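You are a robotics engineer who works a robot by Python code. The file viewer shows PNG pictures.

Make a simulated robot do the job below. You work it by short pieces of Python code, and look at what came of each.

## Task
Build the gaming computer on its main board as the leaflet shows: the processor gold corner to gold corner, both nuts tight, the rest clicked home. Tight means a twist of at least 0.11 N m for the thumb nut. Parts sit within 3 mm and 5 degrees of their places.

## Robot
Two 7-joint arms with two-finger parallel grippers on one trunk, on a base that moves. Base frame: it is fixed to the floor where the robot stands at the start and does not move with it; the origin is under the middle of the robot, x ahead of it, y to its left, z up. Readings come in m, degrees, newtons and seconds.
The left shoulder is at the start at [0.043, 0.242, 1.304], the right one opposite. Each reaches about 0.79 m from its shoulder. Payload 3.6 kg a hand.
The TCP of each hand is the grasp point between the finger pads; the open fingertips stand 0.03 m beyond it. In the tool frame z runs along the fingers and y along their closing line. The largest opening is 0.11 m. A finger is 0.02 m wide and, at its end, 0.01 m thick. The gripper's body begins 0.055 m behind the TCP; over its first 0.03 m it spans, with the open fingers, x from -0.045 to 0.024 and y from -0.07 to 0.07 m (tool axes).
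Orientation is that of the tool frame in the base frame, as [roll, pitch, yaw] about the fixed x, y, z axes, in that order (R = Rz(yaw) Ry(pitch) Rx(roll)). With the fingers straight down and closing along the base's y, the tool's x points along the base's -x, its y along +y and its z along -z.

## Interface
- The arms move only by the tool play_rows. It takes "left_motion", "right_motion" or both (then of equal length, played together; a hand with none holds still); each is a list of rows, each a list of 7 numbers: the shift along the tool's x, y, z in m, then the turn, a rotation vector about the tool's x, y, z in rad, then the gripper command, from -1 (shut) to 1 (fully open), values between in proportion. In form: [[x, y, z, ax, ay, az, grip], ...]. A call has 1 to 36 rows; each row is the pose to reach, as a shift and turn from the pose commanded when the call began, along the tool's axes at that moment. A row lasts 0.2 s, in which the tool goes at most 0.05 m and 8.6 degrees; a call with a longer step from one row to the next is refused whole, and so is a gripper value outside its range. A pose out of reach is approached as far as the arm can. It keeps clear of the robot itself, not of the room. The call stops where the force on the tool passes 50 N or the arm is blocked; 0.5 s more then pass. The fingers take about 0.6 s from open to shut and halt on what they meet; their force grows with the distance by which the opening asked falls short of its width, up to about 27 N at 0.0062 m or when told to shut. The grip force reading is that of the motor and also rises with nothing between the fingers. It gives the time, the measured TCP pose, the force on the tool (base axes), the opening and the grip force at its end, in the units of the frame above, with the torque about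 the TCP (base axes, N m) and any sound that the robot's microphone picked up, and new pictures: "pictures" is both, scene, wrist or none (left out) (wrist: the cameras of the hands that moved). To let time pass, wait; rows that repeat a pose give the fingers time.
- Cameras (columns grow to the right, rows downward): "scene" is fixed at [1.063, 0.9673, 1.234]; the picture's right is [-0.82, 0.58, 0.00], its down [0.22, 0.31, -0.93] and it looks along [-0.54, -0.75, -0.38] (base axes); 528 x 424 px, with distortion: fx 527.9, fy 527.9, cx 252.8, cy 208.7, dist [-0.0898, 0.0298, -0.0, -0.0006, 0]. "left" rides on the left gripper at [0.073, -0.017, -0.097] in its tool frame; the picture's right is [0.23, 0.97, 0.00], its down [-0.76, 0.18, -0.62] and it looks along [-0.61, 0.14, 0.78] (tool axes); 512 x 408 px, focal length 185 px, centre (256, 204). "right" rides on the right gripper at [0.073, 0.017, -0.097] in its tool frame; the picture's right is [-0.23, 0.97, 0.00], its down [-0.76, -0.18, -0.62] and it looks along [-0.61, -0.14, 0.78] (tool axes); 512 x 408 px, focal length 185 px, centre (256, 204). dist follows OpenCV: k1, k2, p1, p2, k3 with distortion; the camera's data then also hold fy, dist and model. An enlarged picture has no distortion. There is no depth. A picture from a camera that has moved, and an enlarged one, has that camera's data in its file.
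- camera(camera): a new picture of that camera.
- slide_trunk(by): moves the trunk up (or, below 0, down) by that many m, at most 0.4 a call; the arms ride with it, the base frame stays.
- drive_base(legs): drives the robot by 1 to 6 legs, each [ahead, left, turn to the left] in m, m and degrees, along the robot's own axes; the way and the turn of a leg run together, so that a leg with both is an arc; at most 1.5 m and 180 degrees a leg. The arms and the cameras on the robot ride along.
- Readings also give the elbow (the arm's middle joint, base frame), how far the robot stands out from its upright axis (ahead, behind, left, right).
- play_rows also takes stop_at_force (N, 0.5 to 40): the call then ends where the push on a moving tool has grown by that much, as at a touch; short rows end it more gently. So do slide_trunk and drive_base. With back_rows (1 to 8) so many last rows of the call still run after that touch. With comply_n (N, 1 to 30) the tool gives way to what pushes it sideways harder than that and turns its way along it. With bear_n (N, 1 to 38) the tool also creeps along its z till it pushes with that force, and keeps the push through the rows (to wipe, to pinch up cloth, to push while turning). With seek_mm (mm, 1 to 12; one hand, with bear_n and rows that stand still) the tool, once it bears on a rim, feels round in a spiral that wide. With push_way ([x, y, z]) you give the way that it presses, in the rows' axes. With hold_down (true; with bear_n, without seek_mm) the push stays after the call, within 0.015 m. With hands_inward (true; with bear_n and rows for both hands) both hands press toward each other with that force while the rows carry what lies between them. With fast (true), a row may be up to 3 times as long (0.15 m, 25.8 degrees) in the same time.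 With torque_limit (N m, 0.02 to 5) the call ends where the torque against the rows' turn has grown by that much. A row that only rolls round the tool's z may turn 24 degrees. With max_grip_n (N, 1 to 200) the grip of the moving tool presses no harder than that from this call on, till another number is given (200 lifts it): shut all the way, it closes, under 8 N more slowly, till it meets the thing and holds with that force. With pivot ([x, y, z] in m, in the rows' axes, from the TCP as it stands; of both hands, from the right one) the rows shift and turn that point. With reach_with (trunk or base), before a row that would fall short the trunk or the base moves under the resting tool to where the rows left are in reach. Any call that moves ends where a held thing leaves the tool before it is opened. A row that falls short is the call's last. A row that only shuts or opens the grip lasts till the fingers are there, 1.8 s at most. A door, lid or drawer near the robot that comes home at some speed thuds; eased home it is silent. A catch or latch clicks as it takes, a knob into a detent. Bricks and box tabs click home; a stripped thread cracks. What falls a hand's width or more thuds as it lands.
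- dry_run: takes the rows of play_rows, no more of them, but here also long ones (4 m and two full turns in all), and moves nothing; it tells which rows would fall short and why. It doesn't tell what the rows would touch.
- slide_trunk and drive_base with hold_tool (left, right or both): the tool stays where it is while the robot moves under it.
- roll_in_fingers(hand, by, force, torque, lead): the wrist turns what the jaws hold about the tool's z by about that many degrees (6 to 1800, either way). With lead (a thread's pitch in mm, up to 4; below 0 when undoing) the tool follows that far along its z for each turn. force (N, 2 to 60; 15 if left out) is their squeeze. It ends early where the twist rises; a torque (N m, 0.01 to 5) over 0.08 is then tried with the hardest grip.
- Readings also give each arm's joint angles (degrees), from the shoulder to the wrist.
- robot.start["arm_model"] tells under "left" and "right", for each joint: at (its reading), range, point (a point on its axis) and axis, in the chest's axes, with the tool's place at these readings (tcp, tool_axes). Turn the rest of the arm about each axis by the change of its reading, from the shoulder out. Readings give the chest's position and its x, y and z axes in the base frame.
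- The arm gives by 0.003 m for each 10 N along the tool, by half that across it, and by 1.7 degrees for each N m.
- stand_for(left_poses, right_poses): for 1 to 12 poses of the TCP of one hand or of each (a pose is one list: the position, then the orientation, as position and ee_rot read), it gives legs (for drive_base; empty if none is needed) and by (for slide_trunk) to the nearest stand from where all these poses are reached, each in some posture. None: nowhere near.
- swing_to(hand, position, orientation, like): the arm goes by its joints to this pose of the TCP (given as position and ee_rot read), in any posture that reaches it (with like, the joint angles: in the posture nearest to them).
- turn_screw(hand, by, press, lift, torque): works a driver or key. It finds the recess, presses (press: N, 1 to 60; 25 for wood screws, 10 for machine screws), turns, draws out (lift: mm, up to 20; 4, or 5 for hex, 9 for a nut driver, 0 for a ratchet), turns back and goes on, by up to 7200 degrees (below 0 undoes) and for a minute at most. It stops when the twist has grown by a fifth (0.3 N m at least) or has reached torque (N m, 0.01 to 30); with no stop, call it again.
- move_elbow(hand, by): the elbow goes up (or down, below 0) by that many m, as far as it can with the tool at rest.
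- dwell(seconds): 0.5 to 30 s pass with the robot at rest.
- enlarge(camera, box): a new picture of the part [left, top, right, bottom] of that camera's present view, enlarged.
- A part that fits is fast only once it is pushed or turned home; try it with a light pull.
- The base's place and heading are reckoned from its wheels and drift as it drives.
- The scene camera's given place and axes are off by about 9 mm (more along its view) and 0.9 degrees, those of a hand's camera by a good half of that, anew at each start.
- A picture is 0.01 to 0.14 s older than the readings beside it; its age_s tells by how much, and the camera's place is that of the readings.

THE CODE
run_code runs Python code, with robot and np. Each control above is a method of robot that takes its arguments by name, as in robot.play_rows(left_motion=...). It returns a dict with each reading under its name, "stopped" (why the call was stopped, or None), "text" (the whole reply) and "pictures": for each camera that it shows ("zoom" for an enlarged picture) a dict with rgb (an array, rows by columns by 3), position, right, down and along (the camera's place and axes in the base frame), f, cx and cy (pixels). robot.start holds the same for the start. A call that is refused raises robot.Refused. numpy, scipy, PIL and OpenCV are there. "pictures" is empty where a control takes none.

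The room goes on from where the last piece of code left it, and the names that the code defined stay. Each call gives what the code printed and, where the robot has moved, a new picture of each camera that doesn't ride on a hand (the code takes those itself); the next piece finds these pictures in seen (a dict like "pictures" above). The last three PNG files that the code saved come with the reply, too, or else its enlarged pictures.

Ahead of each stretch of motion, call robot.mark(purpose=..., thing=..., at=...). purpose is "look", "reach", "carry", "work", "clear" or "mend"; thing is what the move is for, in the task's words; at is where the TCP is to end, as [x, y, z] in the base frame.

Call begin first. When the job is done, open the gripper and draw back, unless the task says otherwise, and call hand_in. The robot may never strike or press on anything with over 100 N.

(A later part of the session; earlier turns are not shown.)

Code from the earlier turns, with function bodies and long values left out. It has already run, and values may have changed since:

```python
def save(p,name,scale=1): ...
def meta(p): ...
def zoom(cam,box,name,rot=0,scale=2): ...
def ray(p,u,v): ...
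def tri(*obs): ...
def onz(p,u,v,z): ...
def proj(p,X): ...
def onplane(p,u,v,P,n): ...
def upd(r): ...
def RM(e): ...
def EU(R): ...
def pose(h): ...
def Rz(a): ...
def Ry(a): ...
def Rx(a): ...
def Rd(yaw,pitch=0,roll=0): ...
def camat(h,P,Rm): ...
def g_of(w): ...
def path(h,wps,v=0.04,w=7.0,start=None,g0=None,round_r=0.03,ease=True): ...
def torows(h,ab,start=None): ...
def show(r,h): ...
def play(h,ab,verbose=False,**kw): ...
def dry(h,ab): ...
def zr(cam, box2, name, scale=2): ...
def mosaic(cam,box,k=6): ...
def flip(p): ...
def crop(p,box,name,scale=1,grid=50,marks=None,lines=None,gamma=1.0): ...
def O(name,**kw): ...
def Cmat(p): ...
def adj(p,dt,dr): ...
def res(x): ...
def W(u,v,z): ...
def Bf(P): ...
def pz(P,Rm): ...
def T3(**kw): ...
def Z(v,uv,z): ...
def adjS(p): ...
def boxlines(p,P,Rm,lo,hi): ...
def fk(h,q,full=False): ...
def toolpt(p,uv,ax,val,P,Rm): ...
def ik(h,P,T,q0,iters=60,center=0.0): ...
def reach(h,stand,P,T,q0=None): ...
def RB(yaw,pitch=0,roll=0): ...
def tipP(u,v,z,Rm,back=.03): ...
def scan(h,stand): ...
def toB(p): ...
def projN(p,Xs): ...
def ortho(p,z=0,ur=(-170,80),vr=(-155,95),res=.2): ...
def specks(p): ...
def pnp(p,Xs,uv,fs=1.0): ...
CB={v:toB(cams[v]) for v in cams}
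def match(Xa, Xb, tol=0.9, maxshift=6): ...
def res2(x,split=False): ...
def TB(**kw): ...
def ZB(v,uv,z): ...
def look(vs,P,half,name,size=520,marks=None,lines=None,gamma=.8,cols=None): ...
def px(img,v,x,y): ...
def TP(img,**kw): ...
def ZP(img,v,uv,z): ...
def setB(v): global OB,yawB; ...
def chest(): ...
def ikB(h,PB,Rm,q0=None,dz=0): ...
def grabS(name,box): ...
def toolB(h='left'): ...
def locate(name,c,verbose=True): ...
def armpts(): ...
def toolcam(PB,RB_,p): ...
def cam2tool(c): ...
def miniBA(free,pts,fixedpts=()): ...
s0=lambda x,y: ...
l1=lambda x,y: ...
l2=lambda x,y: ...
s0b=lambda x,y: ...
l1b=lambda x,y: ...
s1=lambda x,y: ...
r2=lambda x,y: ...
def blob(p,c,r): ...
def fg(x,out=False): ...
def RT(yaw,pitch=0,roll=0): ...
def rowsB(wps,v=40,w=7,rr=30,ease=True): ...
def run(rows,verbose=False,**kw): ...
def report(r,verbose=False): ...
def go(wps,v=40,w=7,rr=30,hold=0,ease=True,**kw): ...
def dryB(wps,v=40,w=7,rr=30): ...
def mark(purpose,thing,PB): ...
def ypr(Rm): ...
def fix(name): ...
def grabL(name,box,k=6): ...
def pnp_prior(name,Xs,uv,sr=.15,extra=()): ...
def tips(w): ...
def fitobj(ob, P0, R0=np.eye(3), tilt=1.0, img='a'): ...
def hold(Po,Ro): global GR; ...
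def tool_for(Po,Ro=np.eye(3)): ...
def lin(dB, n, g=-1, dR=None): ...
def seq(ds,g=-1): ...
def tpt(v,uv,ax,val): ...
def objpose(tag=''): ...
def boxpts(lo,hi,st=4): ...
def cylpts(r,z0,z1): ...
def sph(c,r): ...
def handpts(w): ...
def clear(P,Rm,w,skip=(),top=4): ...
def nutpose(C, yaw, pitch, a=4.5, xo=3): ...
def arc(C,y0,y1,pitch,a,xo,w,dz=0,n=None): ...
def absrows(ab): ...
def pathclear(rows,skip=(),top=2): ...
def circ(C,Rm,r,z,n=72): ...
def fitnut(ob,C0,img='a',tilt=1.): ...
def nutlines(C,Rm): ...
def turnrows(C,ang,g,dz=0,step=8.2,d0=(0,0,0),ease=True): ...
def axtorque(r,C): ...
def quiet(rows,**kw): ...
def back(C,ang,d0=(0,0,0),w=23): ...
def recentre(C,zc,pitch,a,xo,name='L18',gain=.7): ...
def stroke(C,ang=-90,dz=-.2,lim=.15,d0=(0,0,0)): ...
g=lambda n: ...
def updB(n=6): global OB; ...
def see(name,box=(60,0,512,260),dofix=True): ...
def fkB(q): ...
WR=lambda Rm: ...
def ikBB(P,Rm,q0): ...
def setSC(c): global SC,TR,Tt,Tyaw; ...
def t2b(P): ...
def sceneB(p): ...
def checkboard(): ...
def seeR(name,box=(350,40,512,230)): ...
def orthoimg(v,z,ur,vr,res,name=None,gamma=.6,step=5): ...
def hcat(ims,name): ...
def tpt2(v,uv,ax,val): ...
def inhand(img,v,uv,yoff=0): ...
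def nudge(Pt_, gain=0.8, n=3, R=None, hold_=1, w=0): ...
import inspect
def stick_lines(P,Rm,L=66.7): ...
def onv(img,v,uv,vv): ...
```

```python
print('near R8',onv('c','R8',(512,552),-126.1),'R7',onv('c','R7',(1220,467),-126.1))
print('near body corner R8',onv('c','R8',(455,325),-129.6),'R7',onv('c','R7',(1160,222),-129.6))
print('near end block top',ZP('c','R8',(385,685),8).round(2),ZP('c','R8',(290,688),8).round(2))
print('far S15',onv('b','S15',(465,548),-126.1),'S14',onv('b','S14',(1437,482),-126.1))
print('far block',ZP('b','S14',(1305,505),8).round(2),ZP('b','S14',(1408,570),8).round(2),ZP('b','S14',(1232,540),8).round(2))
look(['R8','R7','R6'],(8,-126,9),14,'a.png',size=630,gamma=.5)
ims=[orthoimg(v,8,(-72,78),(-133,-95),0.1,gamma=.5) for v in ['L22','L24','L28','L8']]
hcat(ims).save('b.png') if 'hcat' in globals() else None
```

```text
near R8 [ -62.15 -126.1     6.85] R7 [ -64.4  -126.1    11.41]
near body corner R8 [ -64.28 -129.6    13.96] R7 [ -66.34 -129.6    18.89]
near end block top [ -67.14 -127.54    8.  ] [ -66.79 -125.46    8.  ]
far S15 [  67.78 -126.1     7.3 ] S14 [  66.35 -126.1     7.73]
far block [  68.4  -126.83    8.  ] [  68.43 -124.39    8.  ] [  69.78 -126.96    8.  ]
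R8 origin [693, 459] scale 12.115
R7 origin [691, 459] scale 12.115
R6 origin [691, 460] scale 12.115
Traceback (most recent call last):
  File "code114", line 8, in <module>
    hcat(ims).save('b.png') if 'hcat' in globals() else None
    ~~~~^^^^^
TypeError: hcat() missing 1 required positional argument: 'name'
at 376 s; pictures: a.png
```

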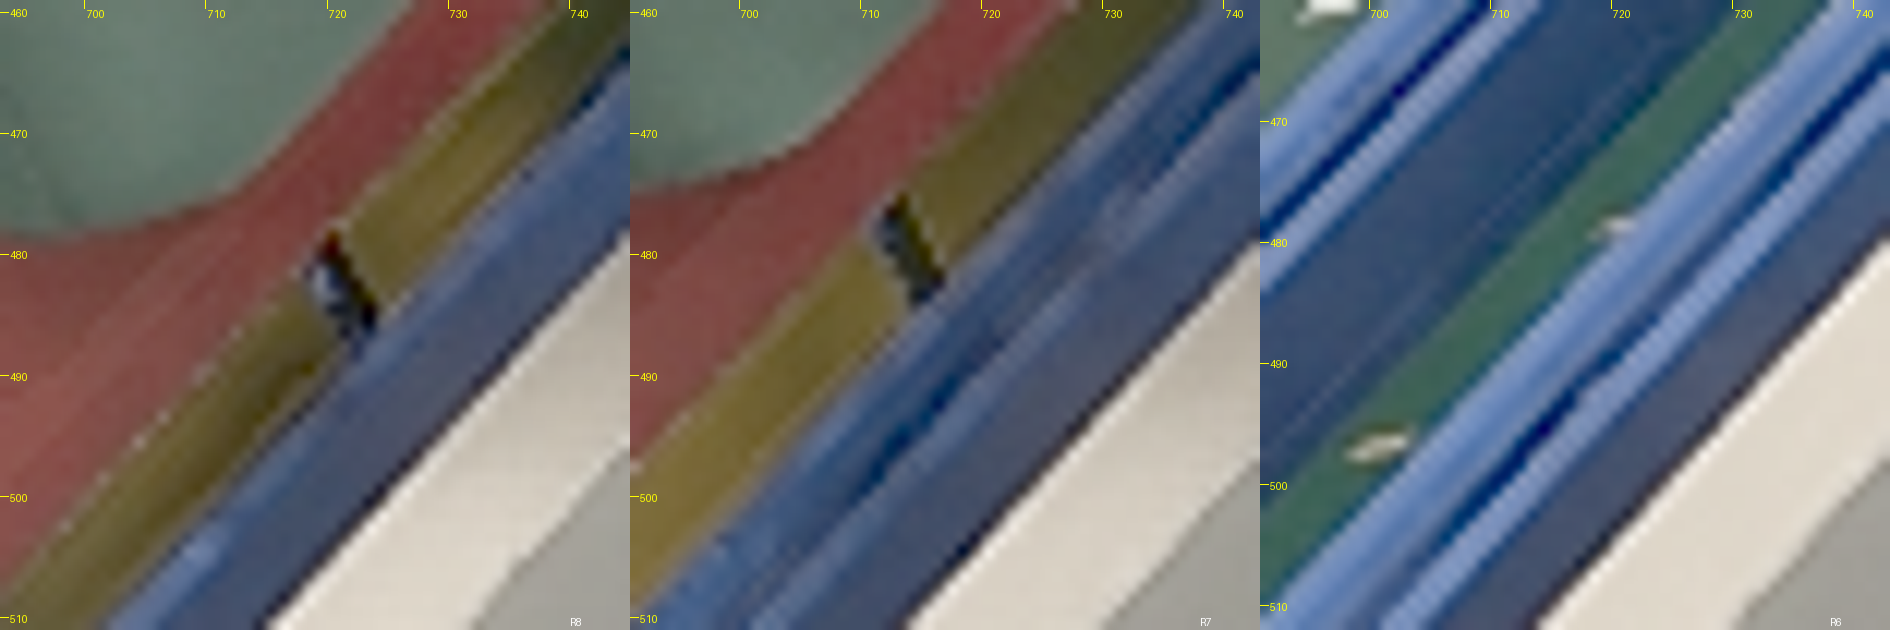

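```python
look(['L31','R8'],(-63,-126,12),10,'a.png',size=900,gamma=.55)
look(['S15','R8'],(66,-126,24),22,'b.png',size=900,gamma=.55)
ims=[orthoimg(v,8,(-72,78),(-133,-95),0.1,gamma=.5) for v in ['L22','L24','L28','L8']]
hcat(ims,'c.png')
```

```text
L31 origin [1324, 975] scale 4.787
R8 origin [604, 557] scale 21.429
S15 origin [40, 203] scale 4.523
R8 origin [731, 360] scale 11.842
at 376 s; pictures: a.png, b.png, c.png
```

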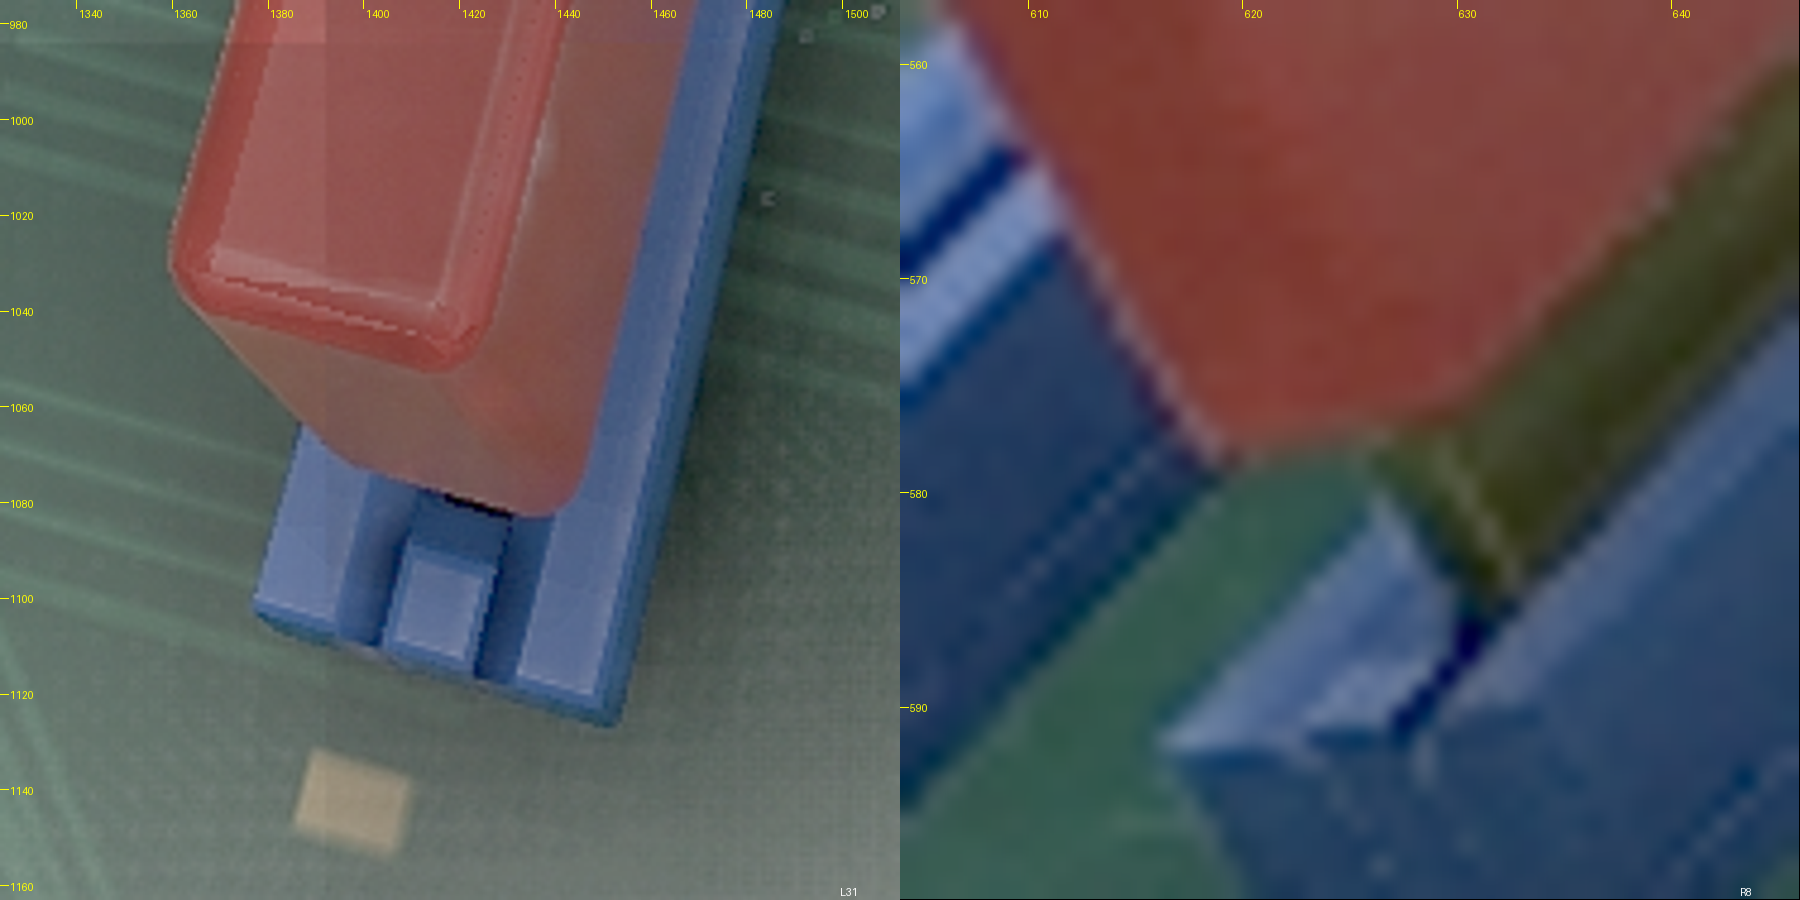

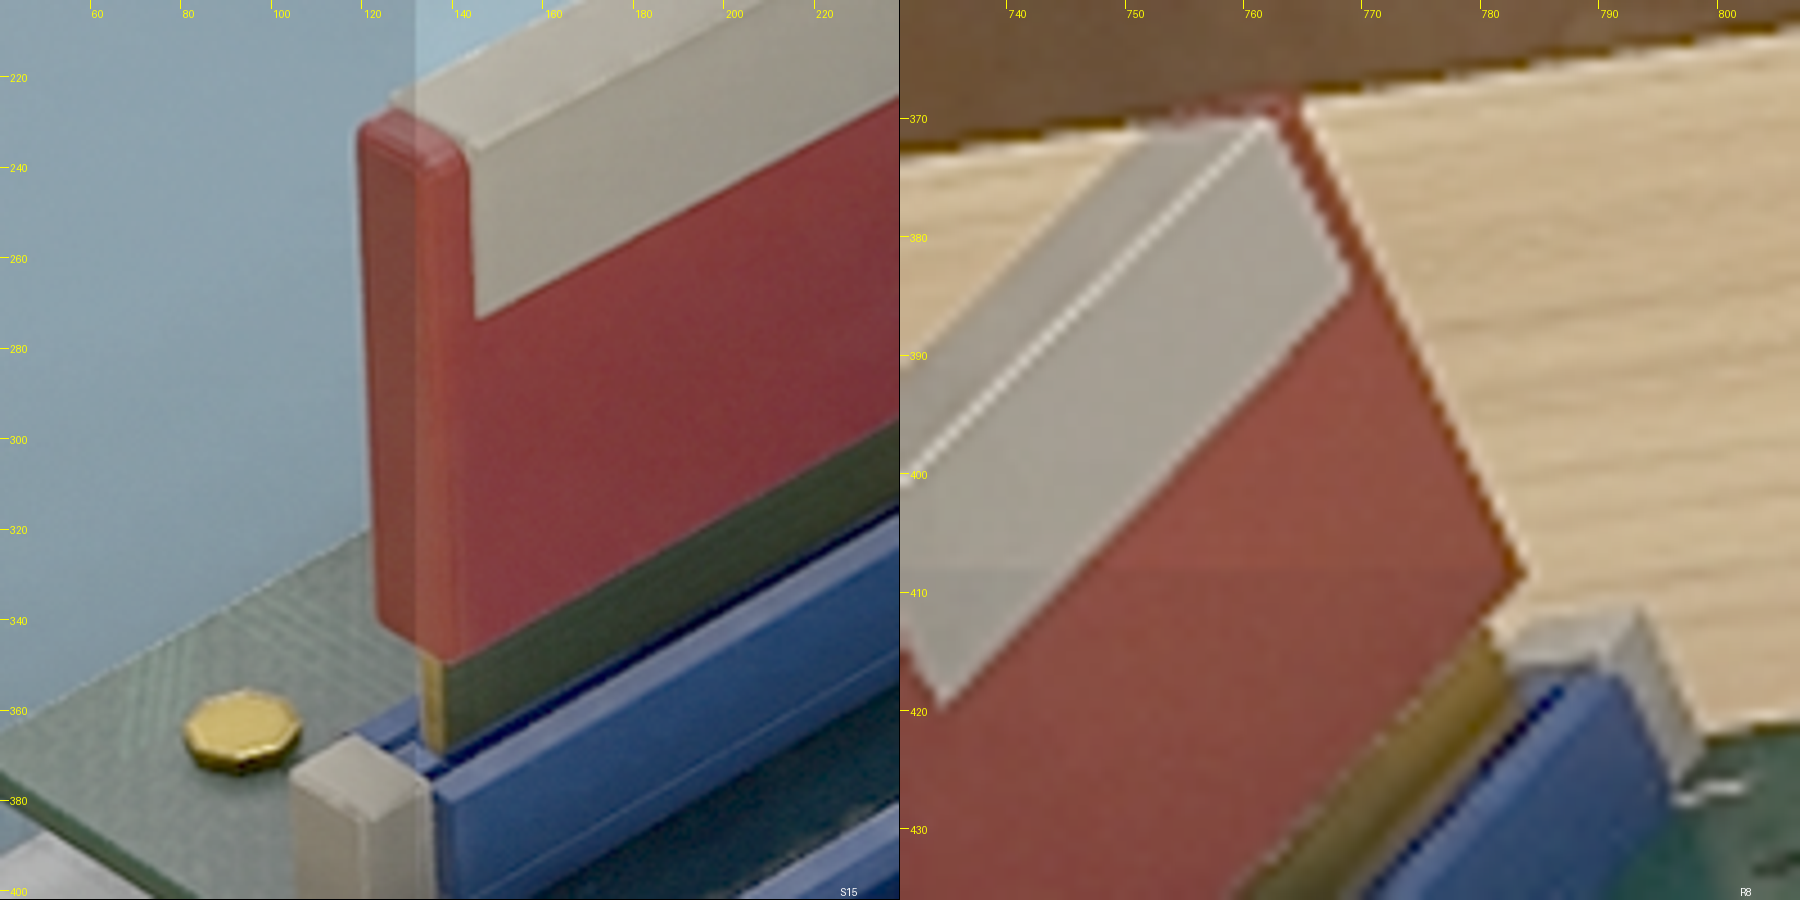

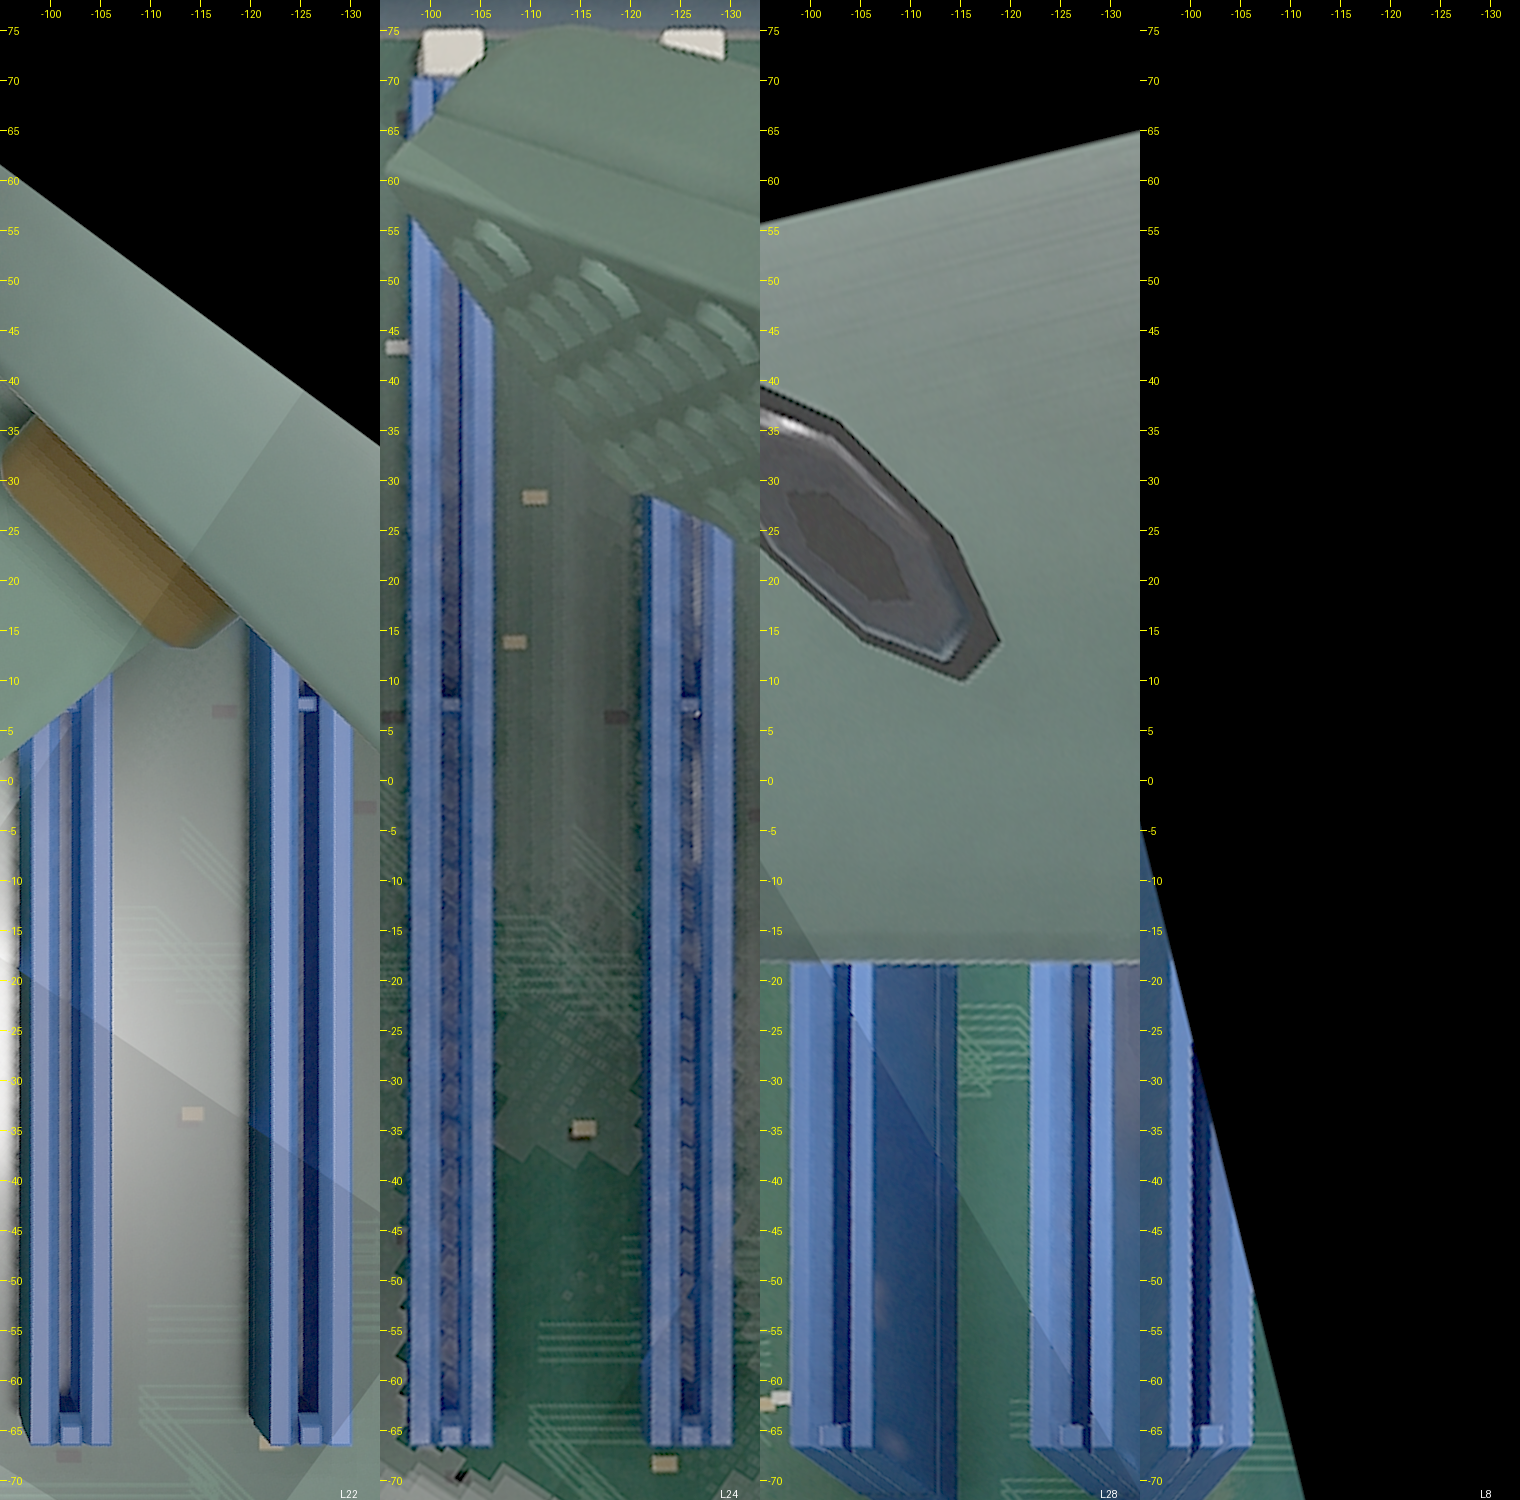

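```python
print('body bottom',ZP('a','L31',(335,462),13.2).round(2),ZP('a','L31',(572,520),13.2).round(2))
print('body top',ZP('a','L31',(165,290),41.5).round(2),ZP('a','L31',(478,378),41.5).round(2))
print('slot',ZP('a','L31',(256,600),8).round(2),ZP('a','L31',(602,700),8).round(2),ZP('a','L31',(408,543),8).round(2),ZP('a','L31',(494,565),8).round(2))
print('tri near corner',TP('a',L31=(565,512),R8=(1455,400)))
print('tri far white corner top',TP('b',S15=(388,98),R8=(1272,122)))
look(['R8','R7','R6'],(8,-126,9),14,'c.png',size=630,gamma=.5)
print('notch',onv('c','R8',(345,345),-126.9),onv('c','R8',(378,318),-126.9),onv('c','R7',(913,305),-126.9),onv('c','R7',(946,282),-126.9))
```

```text
body bottom [ -63.85 -123.66   13.2 ] [ -63.68 -129.03   13.2 ]
body top [ -64.05 -123.31   41.5 ] [ -64.05 -129.12   41.5 ]
slot [ -66.37 -122.11    8.  ] [ -66.38 -130.18    8.  ] [ -64.57 -125.12    8.  ] [ -64.53 -127.13    8.  ]
tri near corner (array([ -63.54, -128.95,   13.72]), array([0.11, 0.11]))
tri far white corner top (array([  66.21, -129.3 ,   42.98]), array([0.01, 0.01]))
R8 origin [693, 459] scale 12.115
R7 origin [691, 459] scale 12.115
R6 origin [691, 460] scale 12.115
notch [   7.62 -126.9     7.93] [   9.82 -126.9     7.62] [   5.55 -126.9    12.08] [   7.62 -126.9    11.65]
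at 376 s; pictures: c.png
```

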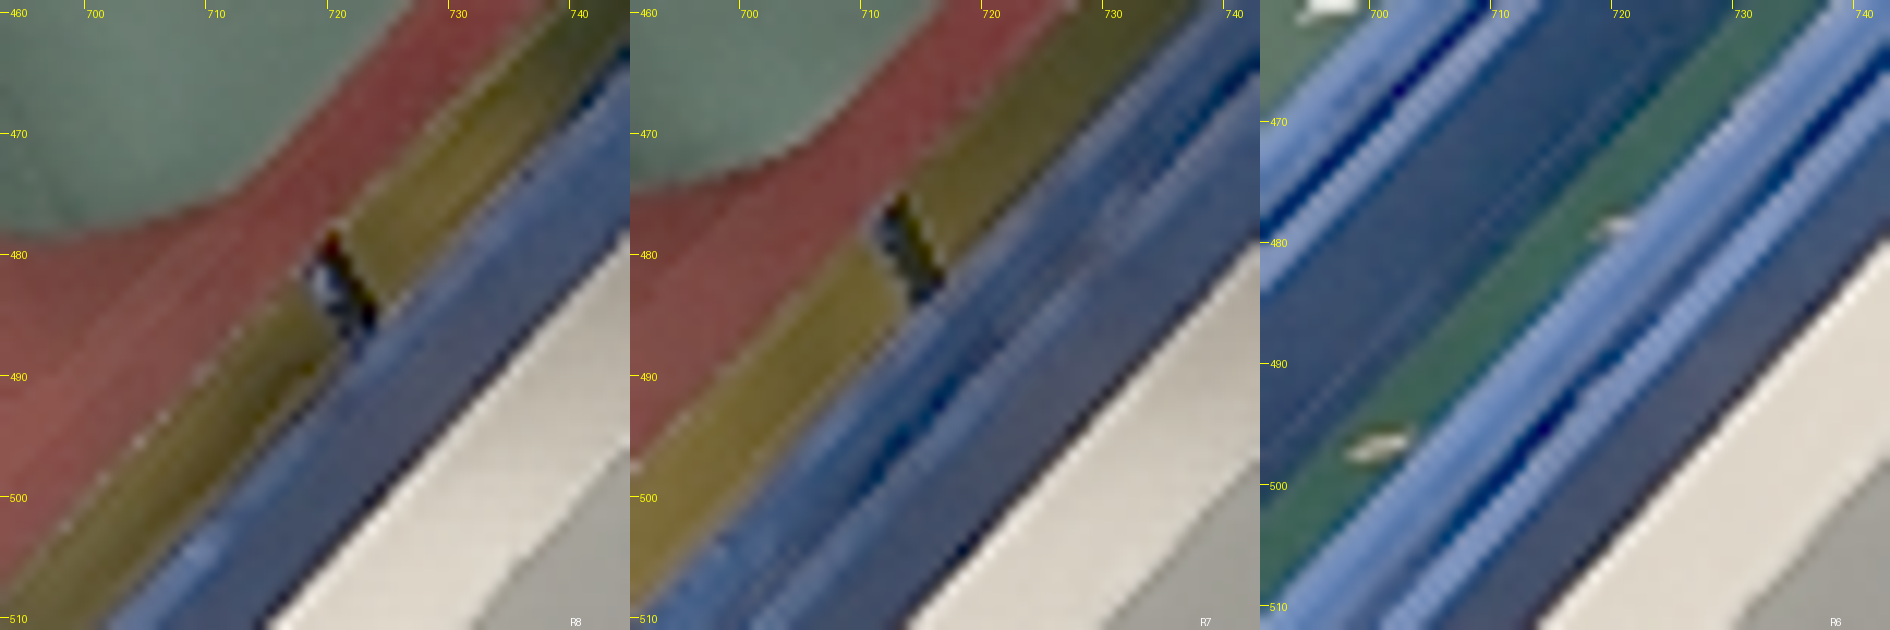

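```python
mark('work','RAM stick',(0.4,-126,51))
r=run(seq([(-.3,0,1.5),(-.7,0.1,2.8),(-1.0,0.1,3.0),(-1.3,0.1,3.0),(-1.3,0.1,3.0),(-1.3,0.1,3.0)]))
see('L32');objpose()
look(['L32'],(-63,-126,12),10,'a.png',size=600,gamma=.55)
```

```text
t 377.7 stopped: None | read [   1.6 -127.3   54.8] est [  -0.1 -126.1   59.5] F [1.  0.2 7.9] T [ 0.02 -0.26  0.07] w 0.0048 gf 26.9 q [61.2, 47.1, -85.0, 67.5, 97.1, -75.7, 74.6] elbow [-178.   61.  371.]
L32 specks 40 median err 0.21 spread [182. 210.]
seen [   1.15 -126.21   56.45] [-0.17  0.47  0.03] est was [  -0.11 -126.06   59.47] [-0.16  0.49  0.08]
 object [   2.38 -126.31    6.83] [-0.03 -0.47 -0.17]
L32 origin [1324, 974] scale 3.191
at 378 s; pictures: scene, a.png
```

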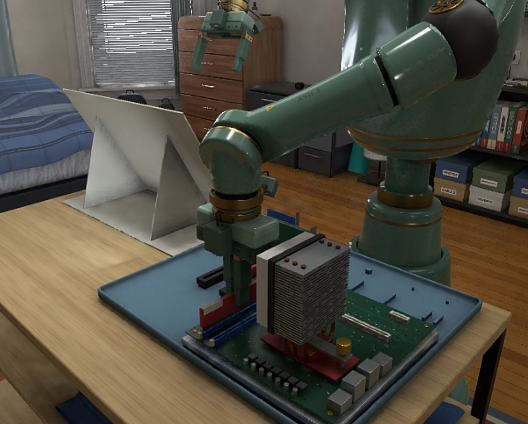

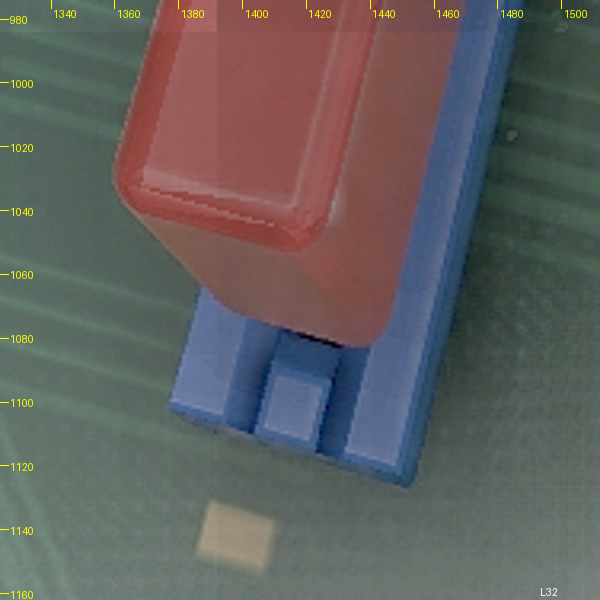

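```python
r=run(seq([(-.3,0,1.0),(-.6,0,1.7),(-.9,0,1.7),(-.9,0,1.7),(-.9,0,1.7)]))
see('L33');objpose()
look(['L33'],(-63,-126,12),10,'a.png',size=600,gamma=.55)
```

```text
t 378.8 stopped: None | read [   1.5 -127.1   54.9] est [   0.3 -126.2   58.1] F [ 4.3 -1.   3.8] T [-0.03 -0.23  0.07] w 0.0048 gf 26.9 q [61.2, 47.3, -85.0, 67.8, 97.1, -75.6, 74.7] elbow [-176.   64.  372.]
L33 specks 40 median err 0.19 spread [182. 210.]
seen [   1.1  -126.11   56.49] [-0.19  0.46  0.13] est was [   0.25 -126.21   58.15] [-0.17  0.47  0.03]
 object [   2.32 -126.3     6.87] [-0.13 -0.46 -0.19]
L33 origin [1325, 974] scale 3.191
at 379 s; pictures: scene, a.png
```

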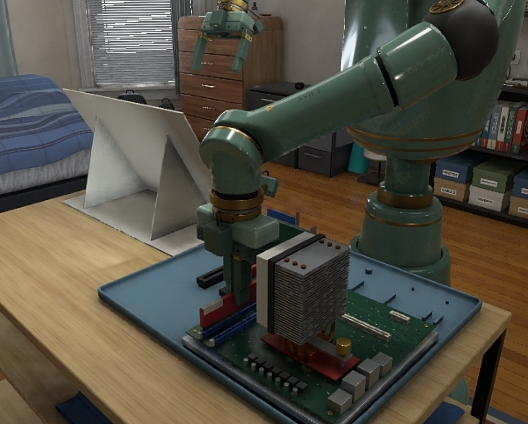

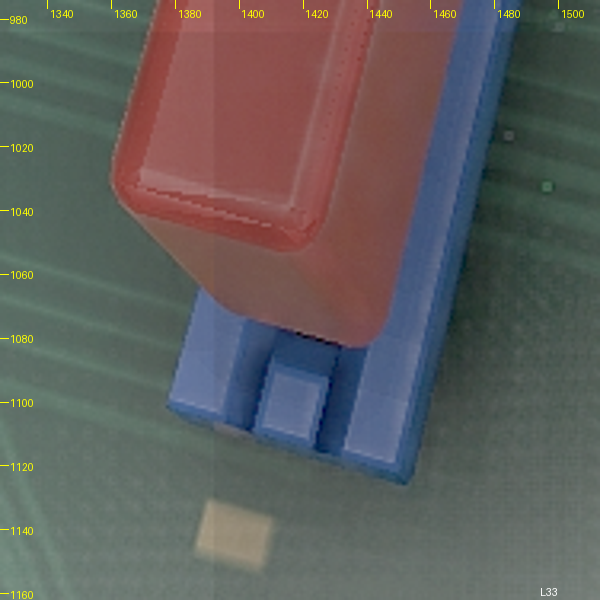

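```python
r=run(seq([(.1,0,.6),(.2,0,1.2),(.2,0,1.2),(.2,0,1.2)]))
see('L34');objpose()
grabS('S16',[180,270,290,360]);seeR('R9')
look(['L34'],(-63,-126,12),10,'a.png',size=600,gamma=.55)
look(['S16','S15'],(68,-126,9),7,'b.png',size=700,gamma=.5)
look(['R9','R8'],(8,-126,9),14,'c.png',size=630,gamma=.5)
```

```text
t 379.7 stopped: None | read [   1.4 -127.3   54.9] est [   1.3 -126.1   57.7] F [2.5 0.7 0.5] T [-0.01 -0.29  0.04] w 0.0048 gf 26.8 q [61.3, 47.2, -85.1, 67.8, 97.0, -75.9, 74.9] elbow [-176.   64.  372.]
L34 specks 40 median err 0.20 spread [182. 210.]
seen [   1.1  -126.28   56.5 ] [-0.18  0.42 -0.06] est was [   1.3  -126.11   57.69] [-0.19  0.46  0.13]
 object [   2.28 -126.31    6.89] [ 0.06 -0.42 -0.18]
R9 specks 26 median err 0.09 spread [122. 211.]
L34 origin [1324, 974] scale 3.191
S16 origin [104, 332] scale 11.111
S15 origin [104, 332] scale 11.111
R9 origin [691, 459] scale 12.115
R8 origin [693, 459] scale 12.115
at 380 s; pictures: scene, a.png, b.png, c.png
```

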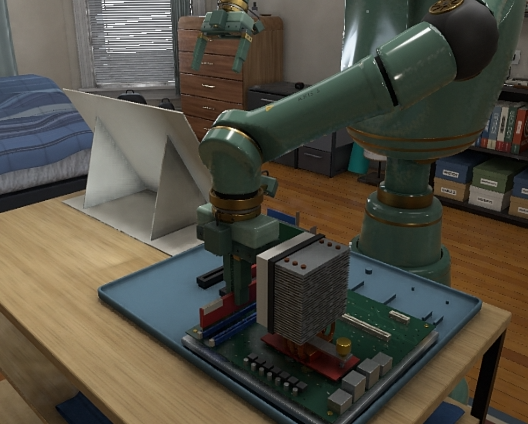

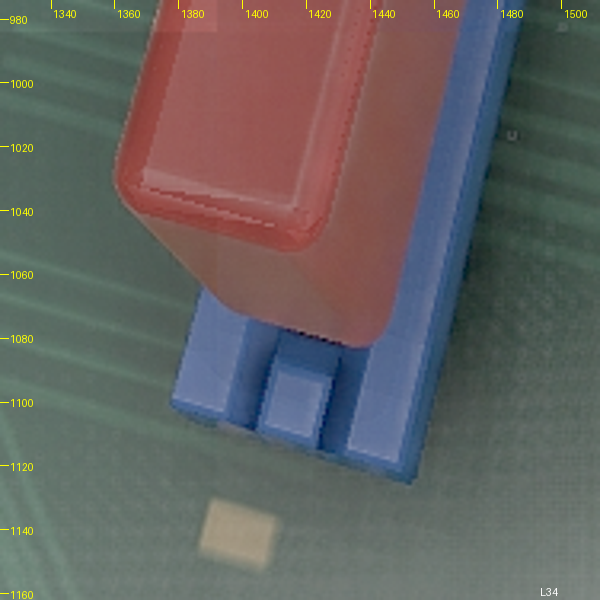

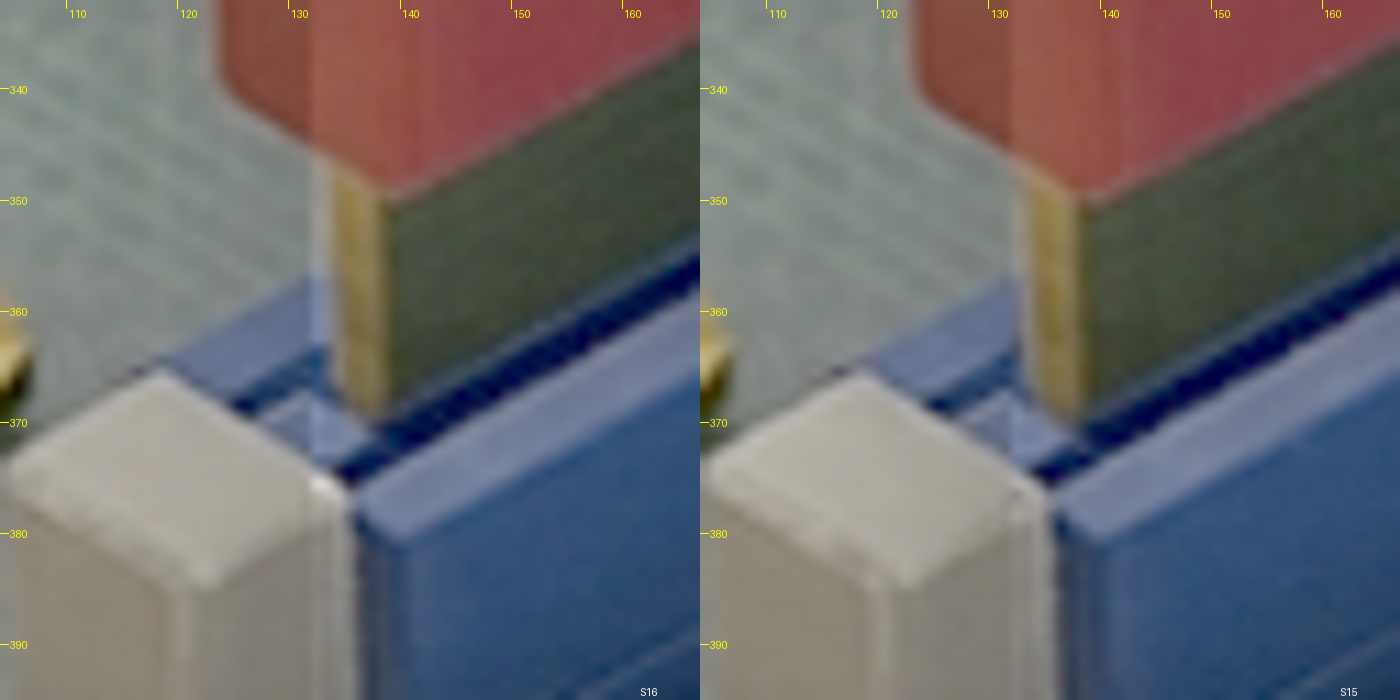

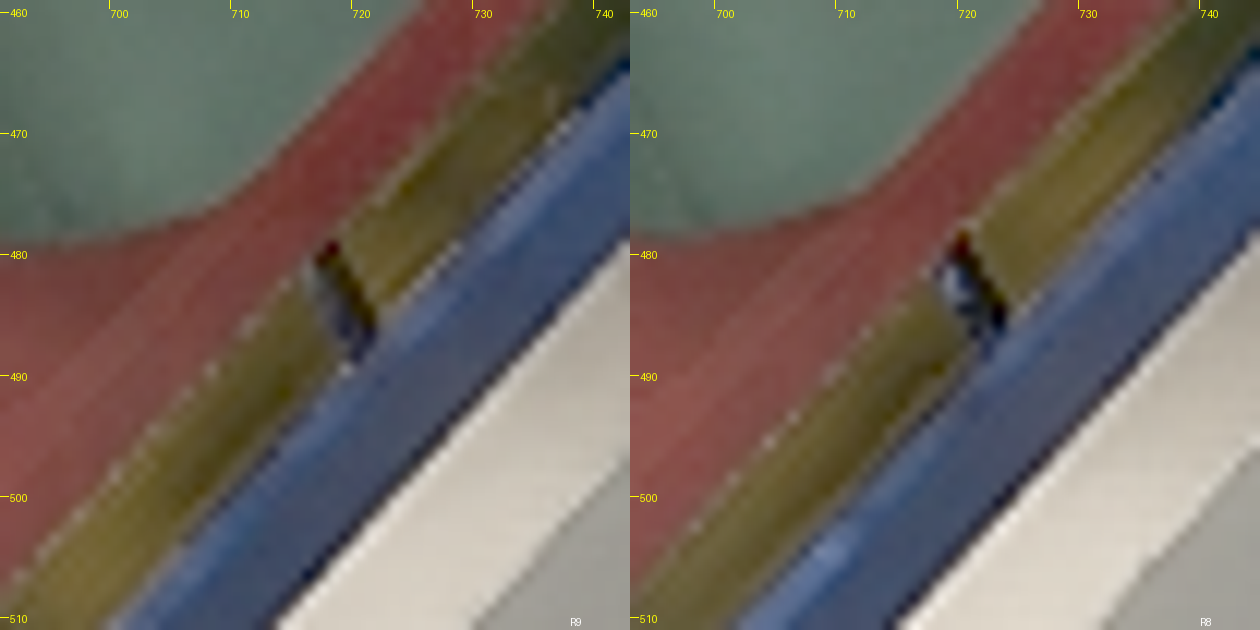

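```python
print(r['text']);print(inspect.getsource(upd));print(t2b((-113.4,-197.7,11.5)))
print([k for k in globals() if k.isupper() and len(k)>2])
```

```text
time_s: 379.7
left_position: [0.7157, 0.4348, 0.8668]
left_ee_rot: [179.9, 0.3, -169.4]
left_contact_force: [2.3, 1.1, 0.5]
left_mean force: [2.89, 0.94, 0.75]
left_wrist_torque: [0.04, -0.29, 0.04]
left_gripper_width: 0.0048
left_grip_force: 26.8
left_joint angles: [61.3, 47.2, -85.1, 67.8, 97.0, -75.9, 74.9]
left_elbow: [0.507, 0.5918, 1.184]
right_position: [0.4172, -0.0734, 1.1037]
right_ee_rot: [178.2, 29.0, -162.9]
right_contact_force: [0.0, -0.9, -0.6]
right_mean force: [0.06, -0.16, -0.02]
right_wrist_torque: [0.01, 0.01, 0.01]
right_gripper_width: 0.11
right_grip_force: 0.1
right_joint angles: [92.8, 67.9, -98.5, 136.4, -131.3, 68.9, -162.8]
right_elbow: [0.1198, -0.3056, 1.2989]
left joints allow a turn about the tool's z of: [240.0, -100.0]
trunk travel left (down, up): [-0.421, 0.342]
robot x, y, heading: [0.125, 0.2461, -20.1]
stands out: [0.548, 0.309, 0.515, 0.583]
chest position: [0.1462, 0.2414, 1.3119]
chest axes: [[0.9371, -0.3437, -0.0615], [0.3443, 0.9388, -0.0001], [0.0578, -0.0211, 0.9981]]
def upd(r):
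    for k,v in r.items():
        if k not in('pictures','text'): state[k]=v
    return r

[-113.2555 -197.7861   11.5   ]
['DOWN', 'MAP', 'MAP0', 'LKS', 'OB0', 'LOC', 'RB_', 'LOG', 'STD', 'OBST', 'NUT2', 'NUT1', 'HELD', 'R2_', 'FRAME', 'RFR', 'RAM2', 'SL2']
at 380 s; pictures: none, as the robot has not moved
```

```python
look(['S16','S13'],(8,-126,9),9,'a.png',size=900,gamma=.45)
look(['L22','L24'],(7.6,-126,7),5,'b.png',size=800,gamma=.5)
look(['S16'],(35,-126,15),45,'c.png',size=1200,gamma=.5)
print(CB['L22']['position'],CB['L24']['position'],CB['S16']['position'],CB['R9']['position'])
```

```text
S16 origin [290, 216] scale 11.842
S13 origin [291, 608] scale 11.688
L22 origin [1921, 127] scale 12.500
L24 origin [1455, 500] scale 24.242
S16 origin [46, 83] scale 3.053
[ -1.344  -68.9129 183.3773] [-34.8017 -77.4944 334.5247] [443.8719 327.112  419.705 ] [-500.4427 -572.6763  341.2405]
at 380 s; pictures: a.png, b.png, c.png
```

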